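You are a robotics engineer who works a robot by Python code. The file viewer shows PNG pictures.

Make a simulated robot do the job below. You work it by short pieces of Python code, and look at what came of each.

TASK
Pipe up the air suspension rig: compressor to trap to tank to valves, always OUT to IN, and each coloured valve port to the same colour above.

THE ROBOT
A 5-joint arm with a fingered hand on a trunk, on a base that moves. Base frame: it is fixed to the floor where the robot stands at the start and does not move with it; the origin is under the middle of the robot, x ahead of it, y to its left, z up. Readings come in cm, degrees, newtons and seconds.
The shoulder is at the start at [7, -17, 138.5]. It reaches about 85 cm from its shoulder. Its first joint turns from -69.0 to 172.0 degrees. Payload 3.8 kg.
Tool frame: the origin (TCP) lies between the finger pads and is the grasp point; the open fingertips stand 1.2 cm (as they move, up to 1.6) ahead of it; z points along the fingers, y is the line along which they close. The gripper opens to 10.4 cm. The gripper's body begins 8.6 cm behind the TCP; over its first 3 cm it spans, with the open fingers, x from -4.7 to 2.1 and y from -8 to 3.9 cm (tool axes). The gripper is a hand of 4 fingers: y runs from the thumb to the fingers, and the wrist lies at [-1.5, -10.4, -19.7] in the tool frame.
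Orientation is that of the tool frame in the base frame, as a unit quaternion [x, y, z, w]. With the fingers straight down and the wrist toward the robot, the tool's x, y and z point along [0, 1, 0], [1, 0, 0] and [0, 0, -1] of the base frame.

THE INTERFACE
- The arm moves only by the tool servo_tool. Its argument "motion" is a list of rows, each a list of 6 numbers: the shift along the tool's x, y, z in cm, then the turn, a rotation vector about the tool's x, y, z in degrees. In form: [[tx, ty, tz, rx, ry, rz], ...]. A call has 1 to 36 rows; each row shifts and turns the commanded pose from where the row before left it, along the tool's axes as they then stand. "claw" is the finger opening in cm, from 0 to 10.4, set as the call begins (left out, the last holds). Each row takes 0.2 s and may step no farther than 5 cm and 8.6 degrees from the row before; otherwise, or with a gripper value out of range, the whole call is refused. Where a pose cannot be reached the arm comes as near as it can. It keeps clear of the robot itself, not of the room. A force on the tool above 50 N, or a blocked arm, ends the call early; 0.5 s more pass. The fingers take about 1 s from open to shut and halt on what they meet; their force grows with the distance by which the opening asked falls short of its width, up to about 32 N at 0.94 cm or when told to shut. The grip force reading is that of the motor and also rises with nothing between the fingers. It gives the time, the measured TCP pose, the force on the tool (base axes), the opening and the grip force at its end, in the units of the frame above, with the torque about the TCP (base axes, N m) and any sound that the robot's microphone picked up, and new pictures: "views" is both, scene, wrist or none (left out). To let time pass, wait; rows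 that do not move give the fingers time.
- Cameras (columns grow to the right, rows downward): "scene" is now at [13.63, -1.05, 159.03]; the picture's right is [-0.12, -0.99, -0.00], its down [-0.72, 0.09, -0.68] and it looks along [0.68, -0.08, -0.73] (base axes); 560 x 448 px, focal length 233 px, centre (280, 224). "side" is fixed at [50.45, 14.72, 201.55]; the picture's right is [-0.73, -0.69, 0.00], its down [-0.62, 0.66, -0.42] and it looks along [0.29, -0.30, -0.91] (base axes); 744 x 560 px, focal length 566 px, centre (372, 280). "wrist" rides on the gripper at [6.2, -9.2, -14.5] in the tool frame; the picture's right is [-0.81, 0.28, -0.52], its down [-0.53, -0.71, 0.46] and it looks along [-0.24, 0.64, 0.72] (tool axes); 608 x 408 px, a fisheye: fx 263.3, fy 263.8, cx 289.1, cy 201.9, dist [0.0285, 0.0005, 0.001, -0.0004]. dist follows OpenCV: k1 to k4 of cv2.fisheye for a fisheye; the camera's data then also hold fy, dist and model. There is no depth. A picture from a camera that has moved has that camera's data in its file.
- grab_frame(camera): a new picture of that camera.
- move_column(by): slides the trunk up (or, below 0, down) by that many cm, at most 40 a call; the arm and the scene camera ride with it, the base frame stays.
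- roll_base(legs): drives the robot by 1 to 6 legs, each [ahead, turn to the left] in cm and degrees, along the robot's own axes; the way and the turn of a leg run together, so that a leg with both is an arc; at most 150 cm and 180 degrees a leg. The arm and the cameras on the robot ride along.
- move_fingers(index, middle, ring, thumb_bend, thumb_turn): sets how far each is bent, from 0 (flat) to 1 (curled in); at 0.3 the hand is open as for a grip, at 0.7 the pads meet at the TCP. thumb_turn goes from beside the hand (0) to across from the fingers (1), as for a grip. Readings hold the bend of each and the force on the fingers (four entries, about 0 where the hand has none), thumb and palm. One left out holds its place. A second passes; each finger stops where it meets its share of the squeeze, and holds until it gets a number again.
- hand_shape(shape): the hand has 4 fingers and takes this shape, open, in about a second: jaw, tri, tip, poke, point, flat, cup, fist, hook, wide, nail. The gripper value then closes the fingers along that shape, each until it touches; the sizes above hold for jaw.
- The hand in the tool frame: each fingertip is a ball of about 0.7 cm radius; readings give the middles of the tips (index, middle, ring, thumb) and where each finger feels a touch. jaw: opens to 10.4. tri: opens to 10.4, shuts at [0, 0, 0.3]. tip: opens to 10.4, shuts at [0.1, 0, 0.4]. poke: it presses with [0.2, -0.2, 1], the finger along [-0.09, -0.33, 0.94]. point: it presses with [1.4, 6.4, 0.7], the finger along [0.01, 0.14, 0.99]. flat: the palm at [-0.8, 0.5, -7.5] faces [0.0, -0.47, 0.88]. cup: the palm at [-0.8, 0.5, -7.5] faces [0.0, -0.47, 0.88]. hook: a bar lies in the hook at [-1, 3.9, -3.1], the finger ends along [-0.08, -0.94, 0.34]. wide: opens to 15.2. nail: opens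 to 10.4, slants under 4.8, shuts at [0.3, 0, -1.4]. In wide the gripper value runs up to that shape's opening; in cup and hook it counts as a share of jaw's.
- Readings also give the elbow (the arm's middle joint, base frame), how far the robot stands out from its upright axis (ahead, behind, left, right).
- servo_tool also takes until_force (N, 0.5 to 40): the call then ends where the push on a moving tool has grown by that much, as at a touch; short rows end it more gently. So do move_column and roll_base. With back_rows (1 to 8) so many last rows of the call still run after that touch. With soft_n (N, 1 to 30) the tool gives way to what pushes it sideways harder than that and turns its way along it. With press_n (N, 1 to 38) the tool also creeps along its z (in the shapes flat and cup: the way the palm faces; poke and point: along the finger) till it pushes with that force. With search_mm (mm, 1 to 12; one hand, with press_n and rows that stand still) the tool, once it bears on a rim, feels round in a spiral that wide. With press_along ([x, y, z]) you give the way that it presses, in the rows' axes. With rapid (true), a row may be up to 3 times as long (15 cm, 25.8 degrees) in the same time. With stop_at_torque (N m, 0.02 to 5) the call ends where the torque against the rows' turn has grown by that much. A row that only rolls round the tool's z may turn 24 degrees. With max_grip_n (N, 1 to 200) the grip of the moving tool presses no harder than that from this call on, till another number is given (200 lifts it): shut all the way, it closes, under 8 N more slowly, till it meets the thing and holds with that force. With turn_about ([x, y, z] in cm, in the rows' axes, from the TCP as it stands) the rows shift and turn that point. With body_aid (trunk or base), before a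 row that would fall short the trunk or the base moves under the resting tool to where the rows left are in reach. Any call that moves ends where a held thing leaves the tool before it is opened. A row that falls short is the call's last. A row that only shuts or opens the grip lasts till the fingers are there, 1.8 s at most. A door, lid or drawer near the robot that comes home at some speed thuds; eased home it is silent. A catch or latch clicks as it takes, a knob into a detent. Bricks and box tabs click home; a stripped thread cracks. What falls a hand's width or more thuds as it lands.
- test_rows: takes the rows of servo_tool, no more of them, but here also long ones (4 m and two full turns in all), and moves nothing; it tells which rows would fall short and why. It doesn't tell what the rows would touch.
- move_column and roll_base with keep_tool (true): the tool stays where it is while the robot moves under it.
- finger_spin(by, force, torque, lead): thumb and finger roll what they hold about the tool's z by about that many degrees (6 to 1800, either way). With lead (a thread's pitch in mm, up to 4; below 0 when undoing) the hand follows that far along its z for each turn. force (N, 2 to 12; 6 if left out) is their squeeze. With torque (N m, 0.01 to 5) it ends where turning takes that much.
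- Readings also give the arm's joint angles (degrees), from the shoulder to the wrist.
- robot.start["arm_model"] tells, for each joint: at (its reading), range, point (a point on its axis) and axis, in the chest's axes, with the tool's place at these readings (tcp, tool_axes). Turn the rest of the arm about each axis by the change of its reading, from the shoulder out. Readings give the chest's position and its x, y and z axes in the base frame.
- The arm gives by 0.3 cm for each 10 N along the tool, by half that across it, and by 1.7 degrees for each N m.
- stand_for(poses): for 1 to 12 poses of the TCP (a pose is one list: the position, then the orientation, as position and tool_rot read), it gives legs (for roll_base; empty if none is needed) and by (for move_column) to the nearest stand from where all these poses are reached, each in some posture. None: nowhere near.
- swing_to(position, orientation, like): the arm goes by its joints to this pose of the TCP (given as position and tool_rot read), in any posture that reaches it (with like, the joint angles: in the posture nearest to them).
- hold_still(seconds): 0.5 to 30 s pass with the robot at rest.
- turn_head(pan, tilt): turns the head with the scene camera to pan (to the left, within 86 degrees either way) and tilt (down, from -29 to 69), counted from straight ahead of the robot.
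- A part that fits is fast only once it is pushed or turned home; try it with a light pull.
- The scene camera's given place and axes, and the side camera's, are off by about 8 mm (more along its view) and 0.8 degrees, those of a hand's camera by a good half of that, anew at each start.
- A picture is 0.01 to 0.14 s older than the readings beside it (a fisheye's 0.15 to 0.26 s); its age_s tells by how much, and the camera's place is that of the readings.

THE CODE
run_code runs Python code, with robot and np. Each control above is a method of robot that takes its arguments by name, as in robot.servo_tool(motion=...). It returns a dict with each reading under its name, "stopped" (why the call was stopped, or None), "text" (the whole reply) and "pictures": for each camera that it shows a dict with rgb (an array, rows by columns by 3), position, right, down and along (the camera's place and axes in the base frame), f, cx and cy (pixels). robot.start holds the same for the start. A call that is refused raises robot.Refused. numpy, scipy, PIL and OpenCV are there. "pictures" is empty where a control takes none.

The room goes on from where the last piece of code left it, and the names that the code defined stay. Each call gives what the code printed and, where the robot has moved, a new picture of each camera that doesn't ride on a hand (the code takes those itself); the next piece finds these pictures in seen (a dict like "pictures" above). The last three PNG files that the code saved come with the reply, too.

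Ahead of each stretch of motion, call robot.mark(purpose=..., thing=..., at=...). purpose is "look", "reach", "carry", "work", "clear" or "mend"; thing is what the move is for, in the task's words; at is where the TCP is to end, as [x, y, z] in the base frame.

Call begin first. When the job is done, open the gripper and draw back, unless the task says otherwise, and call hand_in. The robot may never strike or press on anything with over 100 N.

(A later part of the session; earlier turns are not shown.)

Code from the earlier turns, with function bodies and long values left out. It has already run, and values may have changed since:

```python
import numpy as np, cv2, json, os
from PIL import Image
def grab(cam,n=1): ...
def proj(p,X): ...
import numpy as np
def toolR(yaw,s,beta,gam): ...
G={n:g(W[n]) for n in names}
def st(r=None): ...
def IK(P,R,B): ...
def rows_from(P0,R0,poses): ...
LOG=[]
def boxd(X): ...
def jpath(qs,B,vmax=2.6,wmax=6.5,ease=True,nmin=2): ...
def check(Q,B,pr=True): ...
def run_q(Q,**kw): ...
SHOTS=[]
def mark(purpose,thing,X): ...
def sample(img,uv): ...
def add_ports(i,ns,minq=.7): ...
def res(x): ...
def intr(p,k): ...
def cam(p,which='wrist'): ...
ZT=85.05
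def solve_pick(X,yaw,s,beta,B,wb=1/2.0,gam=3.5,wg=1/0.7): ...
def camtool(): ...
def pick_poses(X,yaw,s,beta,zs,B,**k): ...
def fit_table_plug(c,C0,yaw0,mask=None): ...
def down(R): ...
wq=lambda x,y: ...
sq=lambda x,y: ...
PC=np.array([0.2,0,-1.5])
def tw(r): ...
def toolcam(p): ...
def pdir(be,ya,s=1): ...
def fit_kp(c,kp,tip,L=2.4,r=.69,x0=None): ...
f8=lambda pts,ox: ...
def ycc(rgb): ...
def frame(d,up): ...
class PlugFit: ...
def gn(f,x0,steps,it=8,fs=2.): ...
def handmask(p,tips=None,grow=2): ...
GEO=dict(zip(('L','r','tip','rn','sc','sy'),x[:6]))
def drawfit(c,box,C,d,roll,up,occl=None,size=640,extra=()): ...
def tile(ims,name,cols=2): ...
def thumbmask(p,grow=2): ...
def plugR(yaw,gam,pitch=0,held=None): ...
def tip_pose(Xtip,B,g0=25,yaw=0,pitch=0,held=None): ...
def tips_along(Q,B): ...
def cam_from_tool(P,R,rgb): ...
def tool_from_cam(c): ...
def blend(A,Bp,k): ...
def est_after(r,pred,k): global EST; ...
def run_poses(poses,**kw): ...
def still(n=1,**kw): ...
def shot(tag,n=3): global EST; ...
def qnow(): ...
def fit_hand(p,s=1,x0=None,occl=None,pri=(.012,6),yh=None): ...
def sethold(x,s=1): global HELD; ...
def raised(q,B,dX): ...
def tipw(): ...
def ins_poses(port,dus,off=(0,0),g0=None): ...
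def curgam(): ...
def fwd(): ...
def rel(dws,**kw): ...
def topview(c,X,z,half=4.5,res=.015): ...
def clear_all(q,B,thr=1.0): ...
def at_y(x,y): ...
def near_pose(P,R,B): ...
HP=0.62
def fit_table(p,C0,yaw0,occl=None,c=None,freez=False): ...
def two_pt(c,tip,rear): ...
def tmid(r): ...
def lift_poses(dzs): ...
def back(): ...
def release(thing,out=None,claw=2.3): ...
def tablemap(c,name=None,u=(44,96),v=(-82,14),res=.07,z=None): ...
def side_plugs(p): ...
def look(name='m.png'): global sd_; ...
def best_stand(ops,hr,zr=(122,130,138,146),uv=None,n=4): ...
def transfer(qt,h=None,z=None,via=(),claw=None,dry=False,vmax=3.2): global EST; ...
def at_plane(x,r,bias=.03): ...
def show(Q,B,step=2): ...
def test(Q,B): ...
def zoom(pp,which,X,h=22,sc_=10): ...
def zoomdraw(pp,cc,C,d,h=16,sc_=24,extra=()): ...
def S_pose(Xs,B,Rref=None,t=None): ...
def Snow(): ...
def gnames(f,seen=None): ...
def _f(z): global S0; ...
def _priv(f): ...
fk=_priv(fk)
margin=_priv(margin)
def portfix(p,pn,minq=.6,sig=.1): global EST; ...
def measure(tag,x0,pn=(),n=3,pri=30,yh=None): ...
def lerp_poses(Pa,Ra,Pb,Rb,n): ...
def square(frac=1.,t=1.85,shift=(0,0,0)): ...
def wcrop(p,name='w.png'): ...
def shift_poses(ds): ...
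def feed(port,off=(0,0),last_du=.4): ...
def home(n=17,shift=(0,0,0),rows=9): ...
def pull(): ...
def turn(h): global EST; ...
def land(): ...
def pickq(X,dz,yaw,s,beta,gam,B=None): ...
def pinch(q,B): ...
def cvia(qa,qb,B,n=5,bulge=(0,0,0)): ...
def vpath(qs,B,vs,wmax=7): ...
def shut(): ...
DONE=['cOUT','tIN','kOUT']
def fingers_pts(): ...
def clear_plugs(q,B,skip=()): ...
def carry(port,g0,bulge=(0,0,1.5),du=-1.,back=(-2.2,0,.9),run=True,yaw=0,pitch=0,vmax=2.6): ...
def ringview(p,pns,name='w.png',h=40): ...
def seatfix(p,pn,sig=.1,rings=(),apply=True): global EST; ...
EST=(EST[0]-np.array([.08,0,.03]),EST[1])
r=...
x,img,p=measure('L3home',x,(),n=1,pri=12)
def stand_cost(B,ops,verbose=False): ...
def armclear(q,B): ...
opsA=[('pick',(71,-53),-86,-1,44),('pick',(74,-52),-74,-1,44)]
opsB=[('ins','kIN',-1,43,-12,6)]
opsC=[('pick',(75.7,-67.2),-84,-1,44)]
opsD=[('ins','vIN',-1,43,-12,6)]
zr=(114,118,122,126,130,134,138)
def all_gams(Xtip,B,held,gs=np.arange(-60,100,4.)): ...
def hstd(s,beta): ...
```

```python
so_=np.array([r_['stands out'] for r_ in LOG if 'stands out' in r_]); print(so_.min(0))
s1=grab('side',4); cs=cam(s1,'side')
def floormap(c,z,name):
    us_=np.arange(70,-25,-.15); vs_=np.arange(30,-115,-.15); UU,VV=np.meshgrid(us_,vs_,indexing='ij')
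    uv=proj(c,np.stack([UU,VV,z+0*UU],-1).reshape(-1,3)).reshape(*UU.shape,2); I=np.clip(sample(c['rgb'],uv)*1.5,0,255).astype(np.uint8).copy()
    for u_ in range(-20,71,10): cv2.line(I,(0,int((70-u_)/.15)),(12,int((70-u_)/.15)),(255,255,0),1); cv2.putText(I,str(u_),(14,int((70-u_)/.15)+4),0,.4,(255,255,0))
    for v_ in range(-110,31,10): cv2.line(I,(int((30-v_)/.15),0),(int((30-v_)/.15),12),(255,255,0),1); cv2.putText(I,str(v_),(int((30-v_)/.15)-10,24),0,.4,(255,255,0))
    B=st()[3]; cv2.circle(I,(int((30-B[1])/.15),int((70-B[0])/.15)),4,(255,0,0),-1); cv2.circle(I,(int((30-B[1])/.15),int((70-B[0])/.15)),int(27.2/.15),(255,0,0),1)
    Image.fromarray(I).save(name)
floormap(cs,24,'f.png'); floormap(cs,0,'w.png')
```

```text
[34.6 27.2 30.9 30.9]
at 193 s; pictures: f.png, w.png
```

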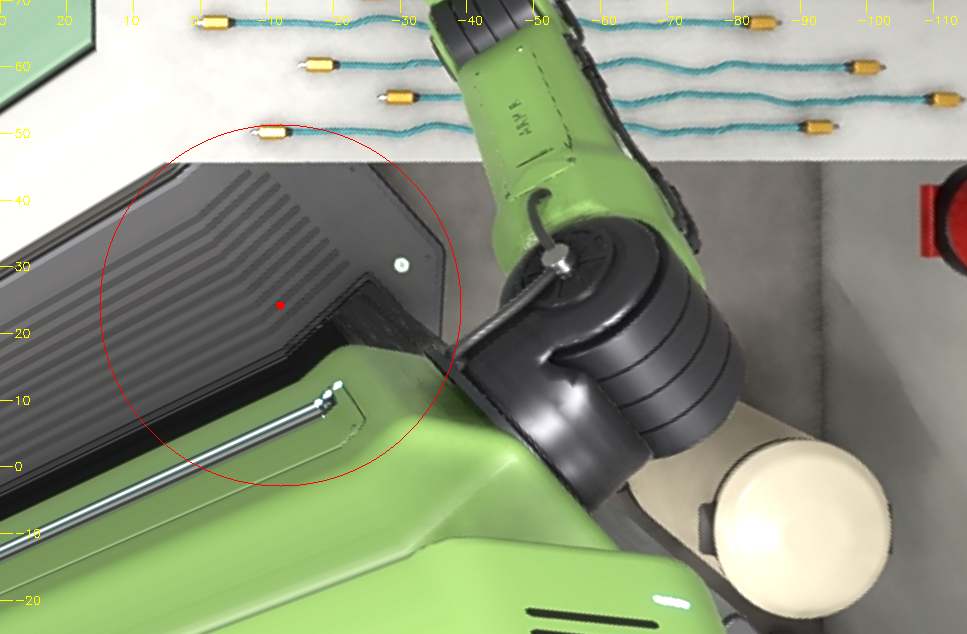

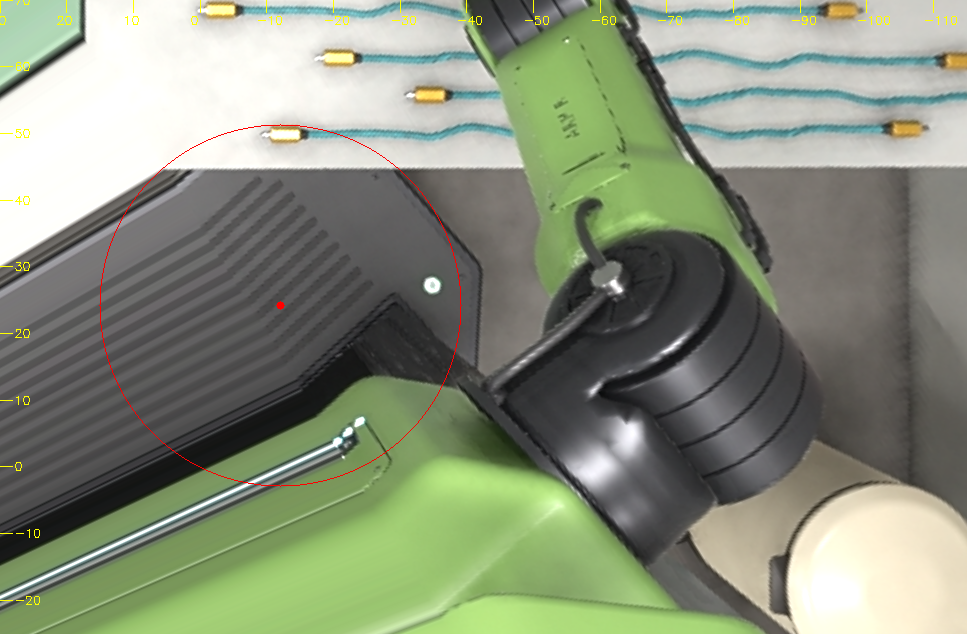

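```python
import time as _t; t0=_t.time()
def gam_table(port,s,beta,uv,hs_,zs_):
    for z in zs_:
        s_=''
        for h in hs_:
            Bt=np.array([uv[0],uv[1],h,z],float); a=[(gm,q) for gm,q in all_gams(G[port],Bt,hstd(s,beta),np.arange(-40,112,6.)) if armclear(q,Bt)>1 and q[1]>-14 and q[2]>25]
            s_+=f" {h}:"+(','.join(f'{gm:.0f}' for gm,q in a) or '-')
        print('  ',port,s,uv,'z',z,s_)
for uv in ((24,-12),(30,-20),(22,-24)):
    gam_table('kIN',-1,43,uv,range(-30,31,10),(126,138))
    gam_table('vIN',-1,43,uv,range(-40,21,10),(126,138))
    for pn in ('lG','lB'): gam_table(pn,1,24,uv,range(-30,51,10),(126,142))
    for pn in ('uR','uY'): gam_table(pn,-1,43,uv,range(-40,31,10),(132,146))
print(_t.time()-t0)
```

```text
kIN -1 (24, -12) z 126  -30:- -20:- -10:- 0:- 10:34 20:40 30:48
   kIN -1 (24, -12) z 138  -30:- -20:- -10:- 0:31 10:35 20:39 30:44
   vIN -1 (24, -12) z 126  -40:- -30:- -20:- -10:45 0:51 10:57 20:65
   vIN -1 (24, -12) z 138  -40:- -30:- -20:- -10:46 0:50 10:55 20:60
   lG 1 (24, -12) z 126  -30:- -20:39 -10:33 0:26 10:18 20:8 30:-4 40:-18,75 50:-33,85
   lG 1 (24, -12) z 142  -30:- -20:- -10:- 0:29 10:23 20:16 30:8 40:-1 50:-10
   lB 1 (24, -12) z 126  -30:- -20:- -10:- 0:11 10:1 20:-10 30:-21 40:-33 50:-
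   lB 1 (24, -12) z 142  -30:- -20:- -10:- 0:- 10:- 20:- 30:- 40:- 50:-
   uR -1 (24, -12) z 132  -40:- -30:- -20:- -10:42 0:48 10:56 20:65 30:76
   uR -1 (24, -12) z 146  -40:- -30:- -20:- -10:43 0:48 10:53 20:60 30:66
   uY -1 (24, -12) z 132  -40:- -30:- -20:- -10:77 0:85 10:92 20:99 30:106
   uY -1 (24, -12) z 146  -40:- -30:- -20:- -10:- 0:- 10:- 20:- 30:-
   kIN -1 (30, -20) z 126  -30:- -20:- -10:- 0:- 10:- 20:28 30:35
   kIN -1 (30, -20) z 138  -30:- -20:- -10:- 0:- 10:25 20:29 30:33
   vIN -1 (30, -20) z 126  -40:- -30:- -20:- -10:- 0:41 10:48 20:55
   vIN -1 (30, -20) z 138  -40:- -30:- -20:- -10:38 0:42 10:46 20:51
   lG 1 (30, -20) z 126  -30:- -20:46 -10:40 0:32 10:24 20:14 30:3 40:109 50:-
   lG 1 (30, -20) z 142  -30:- -20:43 -10:39 0:34 10:28 20:21 30:14 40:5 50:-5
   lB 1 (30, -20) z 126  -30:32 -20:26 -10:19 0:10 10:0 20:-11 30:-23 40:-36 50:-
   lB 1 (30, -20) z 142  -30:- -20:- -10:- 0:16 10:10 20:3 30:-3 40:-10 50:-17
   uR -1 (30, -20) z 132  -40:- -30:- -20:- -10:- 0:38 10:46 20:54 30:64
   uR -1 (30, -20) z 146  -40:- -30:- -20:- -10:- 0:40 10:44 20:50 30:56
   uY -1 (30, -20) z 132  -40:59 -30:62 -20:68 -10:76 0:83 10:91 20:99 30:-
   uY -1 (30, -20) z 146  -40:- -30:- -20:67 -10:72 0:77 10:81 20:84 30:87
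   kIN -1 (22, -24) z 126  -30:- -20:- -10:- 0:- 10:22 20:27 30:34
   kIN -1 (22, -24) z 138  -30:- -20:- -10:- 0:- 10:25 20:28 30:32
   vIN -1 (22, -24) z 126  -40:- -30:- -20:- -10:- 0:38 10:44 20:51
   vIN -1 (22, -24) z 138  -40:- -30:- -20:- -10:36 0:39 10:43 20:48
   lG 1 (22, -24) z 126  -30:- -20:- -10:43 0:37 10:30 20:21 30:11 40:-2 50:-17,102
   lG 1 (22, -24) z 142  -30:- -20:- -10:- 0:- 10:32 20:26 30:18 40:9 50:-1
   lB 1 (22, -24) z 126  -30:- -20:- -10:27 0:19 10:10 20:-0 30:-12 40:-26 50:-39
   lB 1 (22, -24) z 142  -30:- -20:- -10:- 0:- 10:- 20:11 30:3 40:-5 50:-12
   uR -1 (22, -24) z 132  -40:- -30:- -20:- -10:- 0:35 10:42 20:49 30:59
   uR -1 (22, -24) z 146  -40:- -30:- -20:- -10:- 0:37 10:41 20:47 30:53
   uY -1 (22, -24) z 132  -40:- -30:- -20:61 -10:66 0:74 10:82 20:91 30:101
   uY -1 (22, -24) z 146  -40:- -30:- -20:- -10:- 0:69 10:75 20:80 30:86
4.969321012496948
at 193 s; pictures: none, as the robot has not moved
```

```python
uv=(23,-24); zr=(114,120,126,132,138,146)
gam_table('vIN',-1,34,uv,range(-20,21,5),(126,138))
gam_table('vIN',-1,40,uv,range(-20,21,5),(126,138))
gam_table('kIN',-1,43,uv,range(0,31,5),(120,126,138))
for nm,op,hr in (('R3',opsA,range(-10,40,3)),('R2',opsC,range(-30,30,3)),('L4',[('pick',(67.2,2),90,1,22)],range(30,75,3)),('L5',[('pick',(64.8,-16.2),92,1,22)],range(30,75,3)),('L9',[('pick',(51.2,-6.4),96,1,22)],range(20,75,3)),('L8',[('pick',(54.5,-18.7),92,1,22)],range(20,75,3)),('R9',[('pick',(51.6,-59),-88,-1,44)],range(-40,30,3)),('R8',[('pick',(54.3,-71),-92,-1,44)],range(-50,30,3))):
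    print(nm,best_stand(op,hr,zr,uv=uv,n=7))
```

```text
vIN -1 (23, -24) z 126  -20:- -15:- -10:- -5:33 0:35 5:38 10:41 15:45 20:49
   vIN -1 (23, -24) z 138  -20:- -15:- -10:- -5:34 0:36 5:38 10:41 15:43 20:46
   vIN -1 (23, -24) z 126  -20:- -15:- -10:- -5:34 0:37 5:40 10:43 15:46 20:50
   vIN -1 (23, -24) z 138  -20:- -15:- -10:- -5:36 0:38 5:40 10:42 15:45 20:47
   kIN -1 (23, -24) z 120  0:- 5:- 10:- 15:23 20:26 25:- 30:-
   kIN -1 (23, -24) z 126  0:- 5:- 10:- 15:24 20:27 25:30 30:33
   kIN -1 (23, -24) z 138  0:- 5:- 10:24 15:26 20:27 25:30 30:32
R3 [(3.1, 26, 120), (3.7, 23, 120), (5.7, 17, 114), (8.1, 20, 114), (8.8, 20, 120), (9.0, 14, 114), (15.8, 17, 120)]
R2 [(0.0, 3, 120), (0.2, 15, 126), (0.3, 6, 120), (0.4, 0, 120), (0.4, 18, 126), (0.5, 12, 126), (1.0, 9, 126)]
L4 [(5.1, 72, 120), (5.6, 72, 126), (6.9, 69, 120), (8.3, 69, 126), (11.0, 66, 126), (12.9, 66, 120), (13.7, 63, 126)]
L5 [(0.1, 30, 132), (0.1, 30, 138), (0.1, 30, 146), (0.1, 33, 132), (0.2, 33, 138), (0.2, 36, 132), (0.3, 33, 146)]
L9 [(17.5, 38, 146), (17.8, 41, 146), (19.7, 35, 146), (20.1, 44, 146), (23.7, 44, 138), (24.2, 32, 146), (24.2, 47, 146)]
L8 [(0.0, 26, 146), (0.4, 23, 146), (0.4, 29, 138), (0.4, 29, 146), (0.7, 26, 138), (1.0, 29, 132), (1.4, 32, 138)]
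R9 [(6.8, -40, 146), (7.8, -37, 146), (10.1, -37, 138), (10.6, -34, 146), (11.3, -34, 138), (12.1, -40, 138), (13.0, -34, 132)]
R8 [(0.8, -26, 114), (0.8, -23, 114), (0.8, -14, 120), (0.9, -17, 120), (1.1, -20, 120), (1.1, -11, 120), (1.3, -20, 114)]
at 193 s; pictures: none, as the robot has not moved
```

```python
t0=_t.time()
def pick_ok(X,yaw,s,beta,uv,hr,zr,gam=1.5):
    """headings at which this pick lies on the arm's manifold"""
    R=toolR(yaw,s,beta,gam); P=np.array([X[0],X[1],ZT+.85])-R@PC; out=[]
    for z in zr:
        v=[IK(P,R,(uv[0],uv[1],h,z)) for h in hr]
        for i in range(len(hr)-1):
            if v[i][2] and v[i+1][2] and v[i][1]*v[i+1][1]<=0 and abs(v[i][1]-v[i+1][1])<15:
                h=hr[i]+(hr[i+1]-hr[i])*v[i][1]/(v[i][1]-v[i+1][1]); Bt=np.array([uv[0],uv[1],h,z]); q=IK(P,R,Bt)[0]
                if margin(q)>6 and q[1]>-10 and 25<q[2]<132 and armclear(q,Bt)>2: out.append((round(h),z))
    return out
def ins_rng(port,s,beta,uv,hr,zr):
    gs=[]
    for z in zr:
        for h in hr:
            Bt=np.array([uv[0],uv[1],h,z],float); gs+=[gm for gm,q in all_gams(G[port],Bt,hstd(s,beta),np.arange(-24,112,8.)) if armclear(q,Bt)>1.5 and q[1]>-13 and q[2]>28]
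    return (round(min(gs)),round(max(gs))) if gs else None
hr=list(range(-60,91,5)); zr=(118,126,134,142,148)
for uv in ((24,-12),(16,-18),(20,-20),(26,-20),(18,-25),(30,-26)):
    print(uv,'vIN',ins_rng('vIN',-1,38,uv,range(-25,11,5),(126,136)),'lB',ins_rng('lB',1,24,uv,range(-30,31,10),(120,130)),'uY',ins_rng('uY',-1,43,uv,range(-40,11,10),(128,138)))
    for nm,X,yw,s,be in (('L4',(67.2,2),90,1,22),('L6',(61.9,-.8),90,1,22),('L9',(51.2,-6.4),96,1,22),('R9',(51.6,-59),-88,-1,44),('R8',(54.3,-71),-92,-1,44),('R3',(73,-52),-80,-1,44)):
        print('    ',nm,pick_ok(X,yw,s,be,uv,hr,zr))
print(_t.time()-t0)
```

```text
(24, -12) vIN (40, 55) lB (-16, 9) uY (78, 95)
     L4 []
     L6 []
     L9 [(31, 142), (30, 148)]
     R9 [(-35, 118), (-45, 142), (-45, 148)]
     R8 [(-50, 118), (-53, 126), (-11, 126), (-20, 134), (-33, 142), (-36, 148)]
     R3 [(0, 118)]
(16, -18) vIN (40, 48) lB (-13, 14) uY (82, 82)
     L4 [(52, 126)]
     L6 []
     L9 []
     R9 []
     R8 [(-21, 118)]
     R3 [(15, 118), (28, 126)]
(20, -20) vIN (36, 46) lB (-19, 18) uY (69, 86)
     L4 [(67, 126)]
     L6 []
     L9 []
     R9 []
     R8 [(-23, 118)]
     R3 [(17, 118)]
(26, -20) vIN (36, 46) lB (-15, 28) uY (61, 91)
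     L4 []
     L6 []
     L9 []
     R9 []
     R8 [(-35, 118)]
     R3 []
(18, -25) vIN (34, 42) lB (-12, 23) uY (63, 79)
     L4 [(68, 126)]
     L6 []
     L9 []
     R9 []
     R8 [(-7, 118)]
     R3 [(24, 118)]
(30, -26) vIN (33, 39) lB (-13, 37) uY (56, 88)
     L4 []
     L6 []
     L9 []
     R9 []
     R8 []
     R3 []
5.556413888931274
at 193 s; pictures: none, as the robot has not moved
```

```python
t0=_t.time()
def pick_best(X,yaw,s,brng,uv,hr,zr,gam=1.5,n=3):
    out=[]
    for z in zr:
        for h in hr:
            Bt=np.array([uv[0],uv[1],h,z],float); bs=np.linspace(*brng,6); v=[]
            for be in bs:
                R=toolR(yaw,s,be,gam); v.append(IK(np.array([X[0],X[1],ZT+.85])-R@PC,R,Bt))
            best=None
            for i in range(6):
                q,r_,ok=v[i]
                if not ok or margin(q)<6 or q[1]<-10 or not 25<q[2]<132 or armclear(q,Bt)<2: continue
                e=0 if (i<5 and r_*v[i+1][1]<=0) else abs(r_)
                if best is None or e<best[0]: best=(round(e,1),h,z,round(bs[i]))
            if best: out.append(best)
    out.sort(); return len([o for o in out if o[0]<.6]),out[:n]
hr=list(range(-50,81,5)); zr=(118,126,134,142,148)
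for uv in ((24,-12),(21,-20),(23,-25),(28,-25)):
    print(uv)
    for nm,X,yw,s,be in (('L4',(67.2,2),90,1,(10,31)),('L6',(61.9,-.8),90,1,(10,31)),('L7',(57.7,-11),88,1,(10,31)),('L9',(51.2,-6.4),96,1,(10,31)),('R9',(51.6,-59),-88,-1,(41,52)),('R7',(57.5,-63),-92,-1,(41,52)),('R8',(54.3,-71),-92,-1,(41,52)),('R3',(73,-52),-80,-1,(41,50))):
        print('    ',nm,pick_best(X,yw,s,be,uv,hr,zr))
print(_t.time()-t0)
```

```text
(24, -12)
     L4 (7, [(0, 25, 148, 27), (0, 30, 134, 27), (0, 30, 142, 27)])
     L6 (3, [(0, 25, 148, 27), (0, 30, 142, 27), (0, 30, 148, 27)])
     L7 (12, [(0, 20, 134, 18), (0, 20, 142, 18), (0, 20, 148, 18)])
     L9 (6, [(0, 30, 148, 18), (0, 35, 142, 23), (0, 35, 148, 23)])
     R9 (17, [(0, -50, 142, 45), (0, -50, 148, 48), (0, -45, 134, 41)])
     R7 (8, [(0, -25, 118, 43), (0, -20, 118, 45), (0, -15, 118, 45)])
     R8 (32, [(0, -50, 118, 43), (0, -50, 126, 43), (0, -50, 134, 45)])
     R3 (4, [(0, -5, 118, 41), (0, 0, 118, 43), (0, 5, 118, 46)])
(21, -20)
     L4 (3, [(0, 70, 126, 18), (0, 75, 126, 23), (0, 80, 126, 18)])
     L6 (0, [(4.6, 35, 148, 31), (5.1, 35, 142, 31), (6.1, 40, 148, 31)])
     L7 (4, [(0, 25, 148, 27), (0, 30, 134, 27), (0, 30, 142, 27)])
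     L9 (0, [(1.0, 40, 142, 31), (1.2, 40, 148, 31), (1.4, 35, 148, 31)])
     R9 (0, [(5.6, -40, 148, 41), (7.4, -35, 148, 41), (7.7, -35, 142, 41)])
     R7 (0, [(3.0, -10, 118, 41), (6.7, -15, 118, 41), (7.8, 5, 126, 41)])
     R8 (8, [(0, -30, 118, 41), (0, -25, 118, 43), (0, -20, 118, 45)])
     R3 (3, [(0, 15, 118, 43), (0, 20, 118, 46), (0, 30, 126, 41)])
(23, -25)
     L4 (1, [(0, 80, 126, 18), (2.8, 75, 126, 18), (6.7, 70, 126, 27)])
     L6 (0, [(11.6, 45, 148, 31), (12.1, 45, 142, 31), (13.2, 50, 148, 31)])
     L7 (0, [(4.7, 35, 148, 31), (7.1, 40, 142, 31), (7.1, 40, 148, 31)])
     L9 (0, [(11.6, 55, 142, 31), (11.9, 55, 148, 31), (14.5, 60, 142, 31)])
     R9 (0, [(11.0, -30, 148, 41), (11.1, -30, 142, 41), (13.4, -25, 148, 41)])
     R7 (0, [(14.6, 10, 126, 41), (15.3, -30, 148, 41), (15.3, 5, 126, 41)])
     R8 (1, [(0.0, -20, 118, 41), (2.8, -25, 118, 41), (5.2, -45, 148, 41)])
     R3 (0, [(1.4, 20, 118, 41), (1.8, 35, 126, 41), (2.0, 40, 126, 46)])
(28, -25)
     L4 (0, [(13.3, 45, 148, 31), (14.6, 50, 148, 31), (14.7, 75, 126, 14)])
     L6 (0, [(17.5, 55, 148, 31), (17.7, 55, 142, 31), (19.5, 60, 148, 31)])
     L7 (0, [(10.7, 45, 148, 31), (13.2, 50, 142, 31), (13.6, 50, 148, 31)])
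     L9 (0, [(21.8, 70, 148, 31), (24.8, 75, 148, 31), (27.2, 80, 142, 31)])
     R9 (0, [(6.3, -35, 142, 41), (6.3, -35, 148, 41), (9.1, -30, 142, 41)])
     R7 (0, [(11.2, -35, 148, 41), (11.5, -35, 142, 41), (13.2, -30, 148, 41)])
     R8 (0, [(0.8, -50, 148, 41), (1.4, -50, 142, 41), (2.1, -45, 148, 41)])
     R3 (0, [(7.9, 35, 126, 41), (11.0, 30, 126, 41), (12.4, 40, 126, 48)])
20.019871473312378
at 193 s; pictures: none, as the robot has not moved
```

```python
B=st()[3]
def test_q(q):
    """ask the robot whether joint vector q is reachable (at the present stand), by a joint path from here"""
    B=st()[3]; Q=jpath([qnow(),q],B,vmax=8,wmax=14,ease=False)[-36:]; rows=rows_from(EST[0],EST[1],[fk(a,B)[:2] for a in Q]); return robot.test_rows(motion=rows)['text'].split('\n')[0][:300]
for uv in ((24,-12),(18,-17.4),(20,-20)):
  for be in (32,40):
    for h in (-28,-24,-20,-16,-12,-8):
        Bt=np.array([uv[0],uv[1],h,126.]); a=all_gams(G['vIN']+[.8,0,0],Bt,hstd(-1,be),np.arange(10,70,4.))
        for gm,q in a:
            if q[1]<-9: print(uv,be,h,round(gm,1),q.round(0),clear_all(q,Bt,.5),armclear(q,Bt))
Bt=np.array([24,-12,-22,126.]); gm,q=all_gams(G['vIN']+[-1,0,0],Bt,hstd(-1,36),np.arange(10,70,4.))[0]; print(q,test_q(q))
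```

```text
(24, -12) 32 -24 35.3 [  56.  -19.   31.  -65. -120.] [(1, 0, 0.5), (2, 0, 0.44), (7, 9, 0.29), (8, 9, 0.06)] 13.1
(24, -12) 32 -20 36.0 [  52.  -15.   42.  -70. -119.] [(1, 0, 0.44), (2, 0, 0.4), (7, 9, 0.31), (8, 9, 0.06)] 13.0
(24, -12) 32 -16 37.3 [  48.  -12.   49.  -74. -119.] [(1, 0, 0.32), (2, 0, 0.33), (7, 9, 0.34), (8, 9, 0.06)] 12.8
(24, -12) 40 -24 37.7 [  48.  -19.   45.  -65. -128.] [(1, 0, 0.1), (2, 0, 0.27)] 14.7
(24, -12) 40 -20 38.9 [  45.  -15.   52.  -69. -127.] [(1, 0, -0.0), (2, 0, 0.21)] 12.9
(24, -12) 40 -16 40.5 [  42.  -12.   58.  -71. -126.] [(1, 0, -0.13), (2, 0, 0.13)] 11.4
(18, -17.4) 40 -12 39.1 [  57.  -12.   30.  -57. -119.] [(1, 0, -0.02), (2, 0, 0.2)] 15.0
(20, -20) 32 -12 34.3 [  57.  -14.   31.  -64. -111.] [(2, 0, 0.48), (7, 9, 0.26), (8, 9, 0.07)] 13.2
(20, -20) 32 -8 35.3 [  53.  -10.   41.  -69. -110.] [(1, 0, 0.49), (2, 0, 0.43), (7, 9, 0.29), (8, 9, 0.06)] 13.0
(20, -20) 40 -16 35.1 [  53.  -18.   37.  -60. -119.] [(1, 0, 0.32), (2, 0, 0.39)] 15.0
(20, -20) 40 -12 36.1 [  49.  -14.   45.  -64. -118.] [(1, 0, 0.24), (2, 0, 0.34)] 14.5
(20, -20) 40 -8 37.5 [  46.  -10.   52.  -68. -117.] [(1, 0, 0.12), (2, 0, 0.27)] 12.9
[  44.82  -17.     53.24  -72.96 -124.53] every row is in reach
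at 193 s; pictures: scene, side
```

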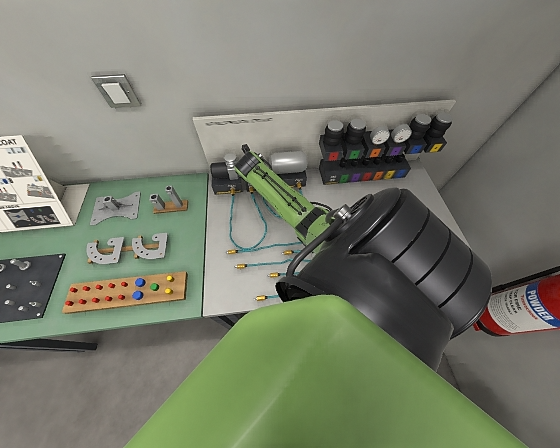

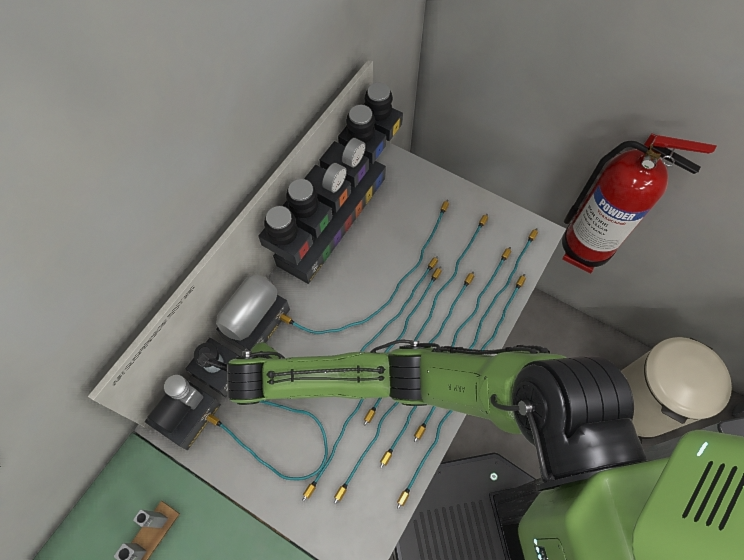

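```python
opsA=[('pick',(71,-53),-86,-1,44),('pick',(77.5,-52),-68,-1,44),('pick',(73.7,-52),-76,-1,44)]
ops=opsA+[('ins','kIN',-1,42,15,33)]
res_=best_stand(ops,range(-4,20,2),(120,122,124,126,128),n=6); print(res_)
for _,h,z in res_[:3]: print(h,z); stand_cost((B[0],B[1],h,z),ops,True)
```

```text
[(4.6, 12, 124), (5.1, 14, 124), (5.2, 10, 124), (6.0, 8, 124), (6.1, 10, 122), (6.3, 8, 122)]
12 124
  pick [ 71 -53] True [ 0.5  0.3 -2.7] [-26.  61. 117. -70.  32.] 12.7
  pick [ 77.5 -52. ] True [-1.4 -0.2  2.5] [-17.  55. 108. -55.  10.] 10.9
  pick [ 73.7 -52. ] True [ 0.2  0.1 -1. ] [-23.  60. 115. -62.  23.] 12.2
  ins kIN 34.5 [  27.   -3.   90.  -84. -103.] [(1, 0, 0.31), (2, 0, 0.4), (7, 5, 1.39)] 3.2
14 124
  pick [ 71 -53] True [-0.2  0.3 -2.2] [-31.  66. 118. -71.  40.] 13.3
  pick [ 77.5 -52. ] True [-0.2 -0.2  1.8] [-23.  61. 109. -53.  19.] 11.9
  pick [ 73.7 -52. ] True [-0.3  0.2 -1.5] [-29.  66. 115. -61.  32.] 13.1
  ins kIN 35.8 [  27.   -0.   92.  -85. -102.] [(1, 0, 0.2), (2, 0, 0.34), (7, 5, 1.38)] 3.0
10 124
  pick [ 71 -53] True [ 1.3  0.3 -3. ] [-21.  57. 117. -70.  25.] 12.1
  pick [ 77.5 -52. ] True [-2.3 -0.2  2.6] [-12.  50. 108. -56.   3.] 10.2
  pick [ 73.7 -52. ] True [ 0.4  0.1 -0.7] [-19.  54. 114. -62.  15.] 11.4
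  ins kIN 33.2 [  28.   -5.   89.  -83. -104.] [(1, 0, 0.42), (2, 0, 0.46), (7, 5, 1.39)] 3.5
at 193 s; pictures: none, as the robot has not moved
```

```python
def after(B,d): h=np.radians(B[2]); return (B[0]+d*np.cos(h),B[1]+d*np.sin(h))
for d in (-8,-12):
    uv=after(B,d); res_=best_stand(opsA+[('ins','kIN',-1,42,10,27)],range(4,32,2),(120,122,124,126),uv=uv,n=3); print(np.round(uv,1),res_)
    _,h,z=res_[0]; stand_cost((uv[0],uv[1],h,z),opsA+[('ins','kIN',-1,42,10,27)],True)
```

```text
[ 18.3 -17.5] [(6.6, 12, 120), (7.1, 10, 120), (7.2, 14, 120)]
  pick [ 71 -53] True [ 2.9  0.1 -2.6] [ -5.  46. 117. -81.   8.] 8.0
  pick [ 77.5 -52. ] True [-3.3 -0.1  2.2] [  3.  40. 107. -68. -10.] 5.4
  pick [ 73.7 -52. ] True [ 0.3  0.  -0.2] [ -2.  43. 114. -74.  -1.] 7.1
  ins kIN 30.6 [  41.   -6.   74.  -80. -100.] [(1, 0, 0.64), (2, 0, 0.6), (7, 5, 1.41)] 4.5
[ 15.3 -20.2] [(7.5, 18, 120), (7.6, 16, 120), (8.9, 20, 122)]
  pick [ 71 -53] True [ 2.2  0.1 -2.2] [ -6.  49. 115. -83.  14.] 8.7
  pick [ 77.5 -52. ] True [-3.  -0.1  2.3] [  2.  44. 105. -69.  -3.] 6.3
  pick [ 73.7 -52. ] True [ 0.  0. -0.] [ -3.  47. 112. -76.   6.] 7.8
  ins kIN 32.5 [ 45.  -1.  66. -77. -96.] [(1, 0, 0.47), (2, 0, 0.5), (7, 5, 1.4)] 6.1
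at 193 s; pictures: none, as the robot has not moved
```

```python
r=release('plug in trap OUT',out=np.array([-3.5,-1.2,4.2]))
B=st()[3]; Bt=np.array([B[0],B[1],7,123.])
qh=pickq((71.0,-53.1),3.2,-87,-1,44,1.5,Bt)
mark('reach','free plug of the third hose',[73.7,-52.8,ZT])
via=cvia(qnow(),qh,B,4,(0,0,1.5))
transfer(qh,7,123,via=via,dry=True)
```

```text
t=194.9 stop=None P=[90.67 -9.29 86.53] q=[ 18.7  23.8  71.  -88.3 128.3] B=[ 24.   -12.    42.1  138.02] F=[0.2 0.3 0.1] w=2.33 gf=0.1 {'mean force': [0.53, -0.43, -0.27], "joints allow a turn about the tool's z of": [0.0, 0.0]}
rows 7 minclear (0.76, 1, 7) at 0 margin 14.8
 tcp [[90.5, -9.5, 86.9], [90.2, -9.8, 87.7], [89.5, -10.1, 88.6], [88.8, -10.3, 89.4], [88.0, -10.4, 90.1], [87.5, -10.5, 90.5], [87.2, -10.6, 90.7]] [ 87.2  -10.57  90.7 ]
t=196.8 stop=None P=[ 87.03 -10.65  90.7 ] q=[  11.7   25.6   89.  -100.6  130.7] B=[ 23.99 -12.    42.1  138.02] F=[ 0.2 -0.2  0. ] w=2.34 gf=0.0 {"joints allow a turn about the tool's z of": [0.0, 0.0]}
   err [-0.17 -0.08  0.  ] [-0.21  0.24  0.06]
   pickq [ 71.  -53.1] 3.2 True [ 0.  0. -0.] [-12.  52. 121. -79.  14.]
arm: rows 23 minclear (1.7, 1, 8) at 7 margin 14.7
 tcp [[87.1, -10.8, 91.0], [86.8, -12.0, 93.4], [86.6, -13.3, 95.7], [86.5, -14.7, 97.6], [86.5, -16.0, 99.3], [86.5, -17.3, 100.8], [86.7, -18.6, 102.0], [86.8, -19.5, 103.1]] [ 86.8  -19.55 103.18]
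base -35.1 (5.92, 2, 8)
col -15.0 (3.35, 2, 0)
at 197 s; pictures: scene, side
```

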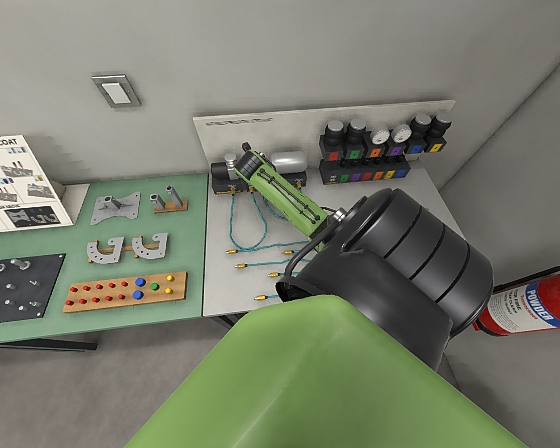

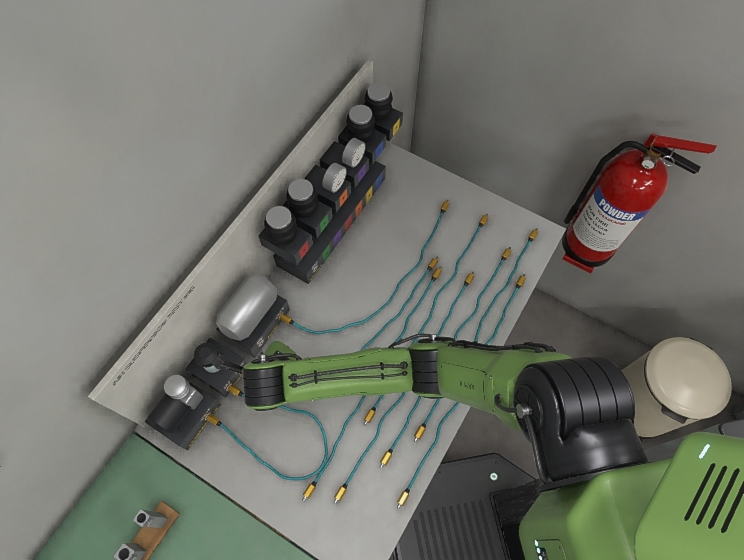

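```python
via=cvia(qnow(),qh,B,4,(-3,0,1.))
r=transfer(qh,7,123,via=via)
look(); p=shot('preR3',2); Image.fromarray(p['rgb']).resize((1216,816),Image.LANCZOS).save('w.png')
C,yw,img=fit_table(p,[70.7,-52.8,ZT+HP],-89,occl=thumbmask(p)); Image.fromarray(img).save('f.png'); print(pinch(qnow(),st()[3]))
```

```text
arm: rows 23 minclear (4.28, 1, 8) at 8 margin 14.3
 tcp [[86.9, -10.8, 91.0], [85.3, -12.0, 93.1], [84.1, -13.3, 95.3], [83.5, -14.7, 97.1], [83.6, -16.0, 98.8], [84.3, -17.3, 100.4], [85.5, -18.6, 101.8], [86.7, -19.5, 103.0]] [ 86.8  -19.55 103.18]
base -35.1 (5.92, 2, 8)
col -15.0 (3.35, 2, 0)
t=201.7 stop=None P=[ 86.76 -19.61 103.09] q=[-12.2  52.  120.5 -79.5  13.7] B=[ 24.   -12.    42.1  138.02] F=[ 0.   0.  -0.2] w=2.34 gf=0.1 {"joints allow a turn about the tool's z of": [0.0, 0.0]}
   err [-0.03 -0.06 -0.09] [ 0.    0.2  -0.16]
t=204.2 stop=None P=[ 70.57 -54.64 103.09] q=[-12.4  52.1 120.7 -79.4  13.8] B=[ 23.97 -12.03   6.51 138.02] F=[-0.5 -0.2 -0.5] w=2.34 gf=0.1 
t=206.5 stop=None P=[ 70.6  -54.71  88.15] q=[-12.3  52.  120.6 -79.2  13.8] B=[ 24.05 -11.98   6.52 123.26] F=[-0.1 -0.7  0.5] w=2.34 gf=0.1 
[([91.46, 1.6], 1.0, 86), ([91.43, -5.5], 1.0, 88), ([75.71, -67.61], 97.0, 51), ([67.21, 2.51], 90.0, 97), ([66.03, -69.1], 93.0, 52), ([64.84, -15.78], 90.0, 83), ([61.86, -0.29], 91.0, 93), ([57.73, -10.52], 88.0, 87), ([57.45, -63.79], 89.0, 59), ([54.56, -18.28], 90.0, 88), ([54.35, -71.61], 86.0, 55), ([51.14, -5.98], 98.0, 47)]
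table plug [ 70.53 -52.75  85.67] yaw -93.9  cost/n 2.85
[ 70.59 -53.45  89.15]
at 206 s; pictures: scene, side, m.png, w.png, f.png
```

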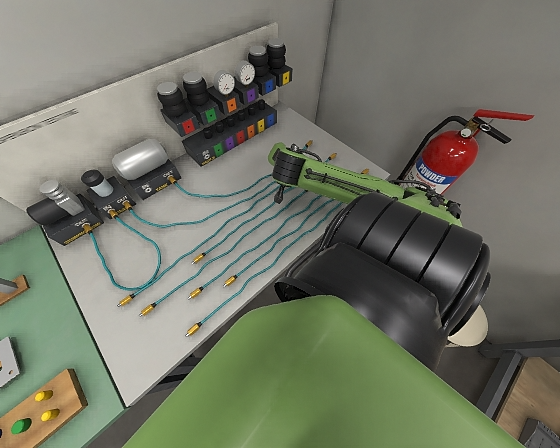

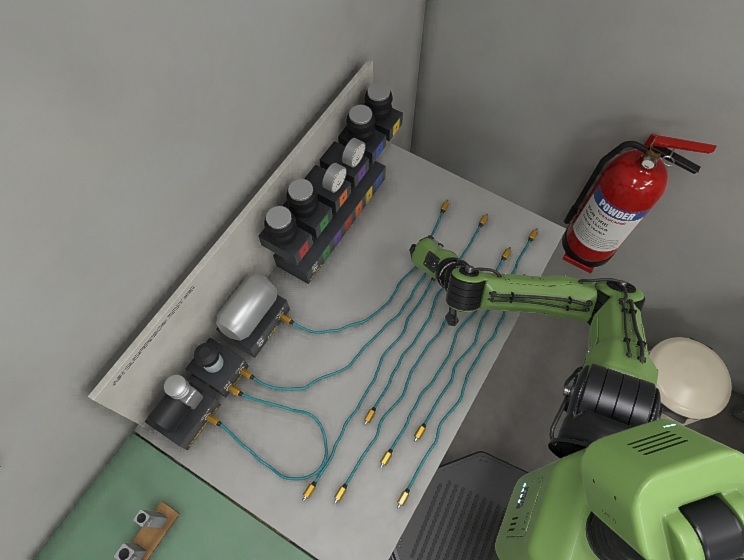

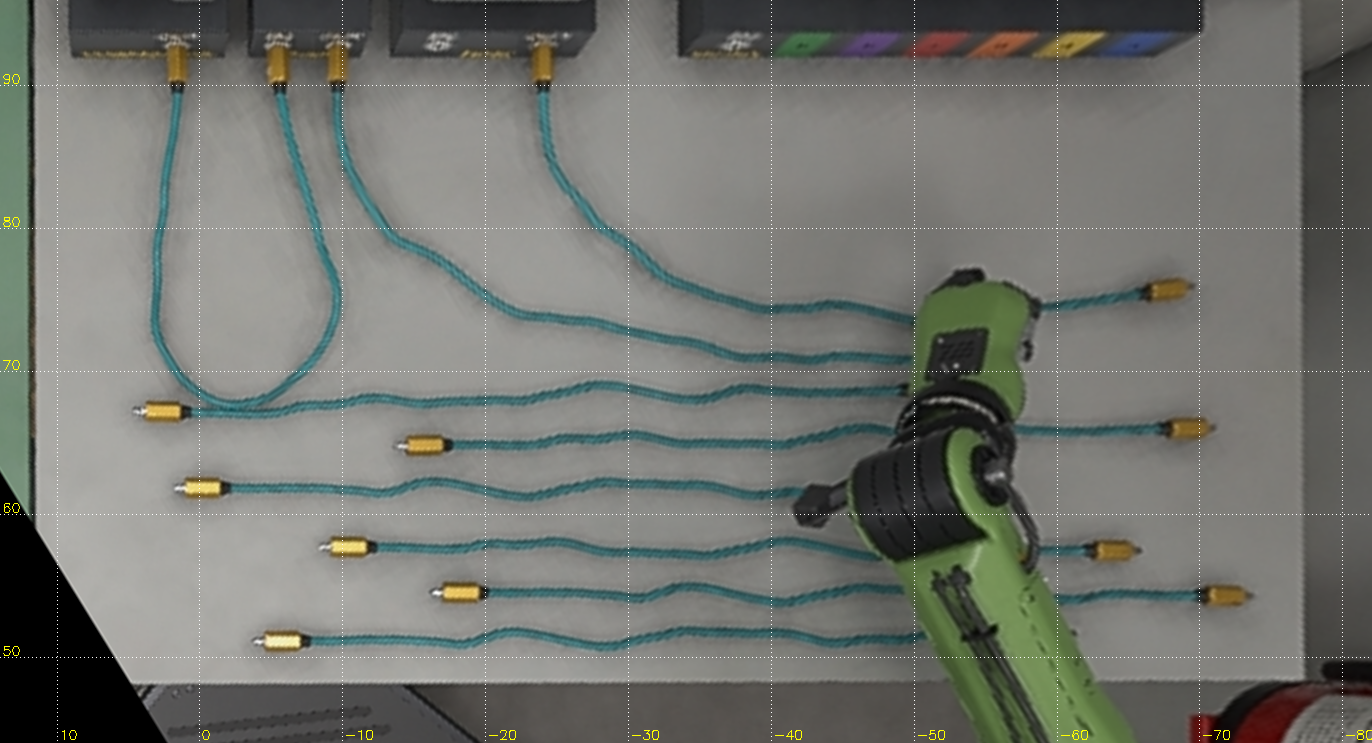

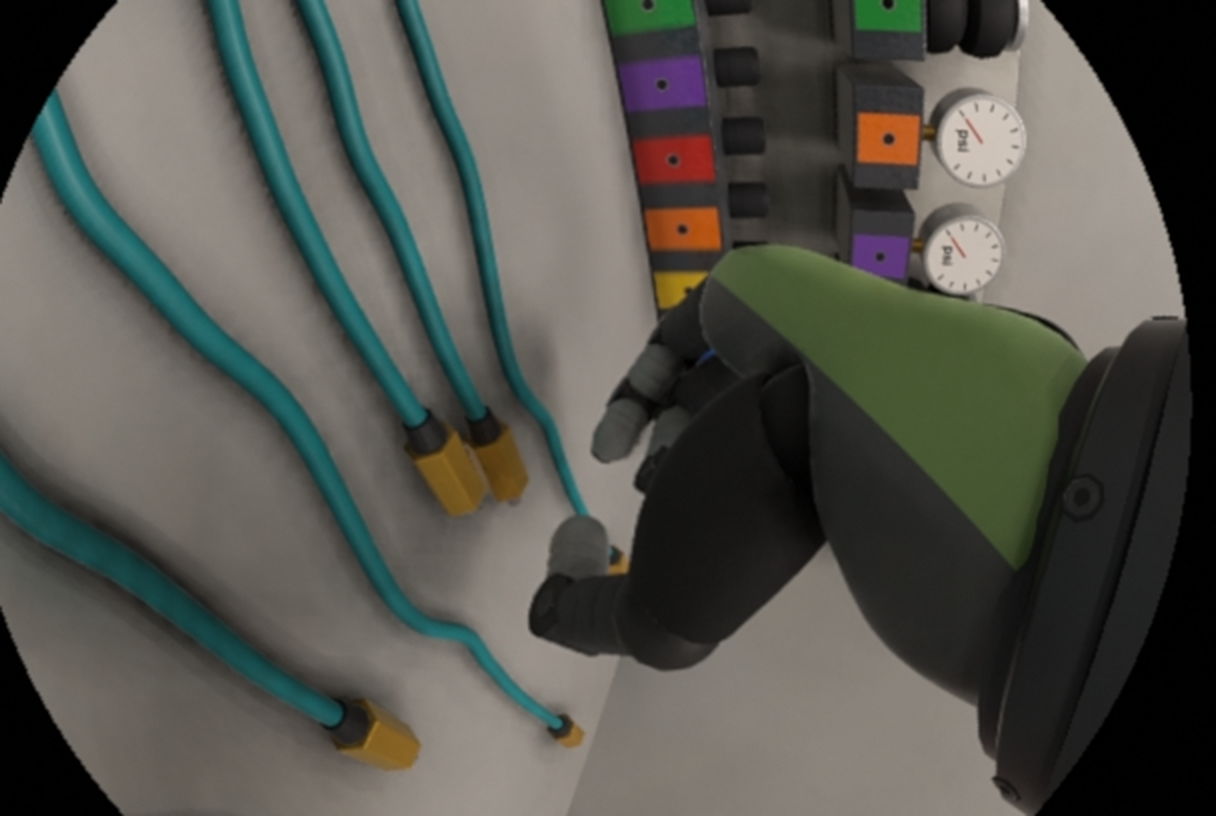

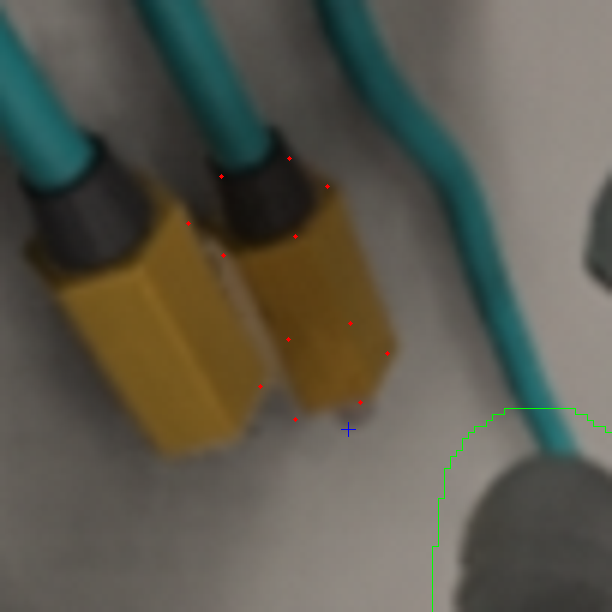

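```python
i=len(SHOTS)-1; add_ports(i,['lP','lR','lO','uO','uP'])
B=st()[3]
qs=[pickq((71.05,-53.1),1.5,-88,-1,44,1.5),pickq((71.2,-53.15),.65,-88,-1,44,1.5),pickq((73.5,-52.8),.62,-81,-1,44,1.5),pickq((76,-52.1),.62,-73,-1,44,1.5),pickq((78.2,-51.3),.62,-66,-1,44,1.5)]
Q=vpath([qnow()]+qs,B,[.6,1.,.7,1.2,1.2,.6]); m=check(Q,B); assert m>.4
r=run_q(Q); tw(r)
p=shot('R3push',2); Image.fromarray(p['rgb']).resize((1216,816),Image.LANCZOS).save('w.png')
c=cam_from_tool(*EST,p['rgb']); Image.fromarray(topview(c,pinch(qnow(),B),ZT+.35,half=9,res=.025)).save('f.png'); print(pinch(qnow(),B))
```

```text
72 lP [330.9  42.3] 0.98 [ 0.   -0.13  0.09]
72 lR [336.6  80.2] 0.98 [ 0.   -0.13  0.09]
72 lO [341.1 114.8] 0.97 [ 0.   -0.15  0.09]
72 uO [444.4  69.6] 0.99 [ 0.   -0.14  0.09]
72 uP [440.1 128.5] 0.99 [ 0.   -0.1   0.07]
   pickq [ 71.  -53.1] 1.5 True [ 1.7  0.1 -1.9] [-12.  50. 118. -76.  12.]
   pickq [ 71.2 -53.2] 0.65 True [ 2.1  0.2 -2.5] [-12.  49. 117. -74.  12.]
   pickq [ 73.5 -52.8] 0.62 True [ 0.6  0.  -0.6] [ -9.  47. 114. -69.   5.]
   pickq [ 76.  -52.1] 0.62 True [-2.  -0.1  1.6] [ -6.  44. 110. -64.  -4.]
   pickq [ 78.2 -51.3] 0.62 True [-4.8 -0.1  3.5] [ -3.  41. 107. -61. -11.]
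rows 12 minclear (0.47, 2, 0) at 4 margin 24.3
 tcp [[70.8, -54.4, 87.6], [71.0, -54.3, 86.9], [71.2, -54.3, 86.1], [71.4, -54.3, 85.4], [72.1, -54.2, 85.2], [73.0, -54.1, 85.5], [74.1, -53.9, 85.6], [75.2, -53.6, 85.6], [76.3, -53.3, 85.6], [77.2, -53.0, 85.6], [78.0, -52.7, 85.6], [78.6, -52.5, 85.7]] [ 78.59 -52.48  85.65]
t=209.3 stop=None P=[ 78.57 -52.34  85.52] q=[ -2.7  40.4 107.5 -60.8 -11.2] B=[ 24.07 -12.02   6.52 123.25] F=[-0.6 -0.2  0.7] w=2.24 gf=0.0 {"joints allow a turn about the tool's z of": [0.0, 0.0]}
   err [-0.01  0.14 -0.13] [0.09 0.18 0.09]
   touch w [] balls [array([ 80.07, -50.57,  86.25]), array([ 76.42, -51.71,  86.42])] ff [0.0, 0.0, 0.0, 0.1, 0.1, 0.1]
[ 78.21 -51.14  86.5 ]
at 209 s; pictures: scene, side, w.png, f.png
```

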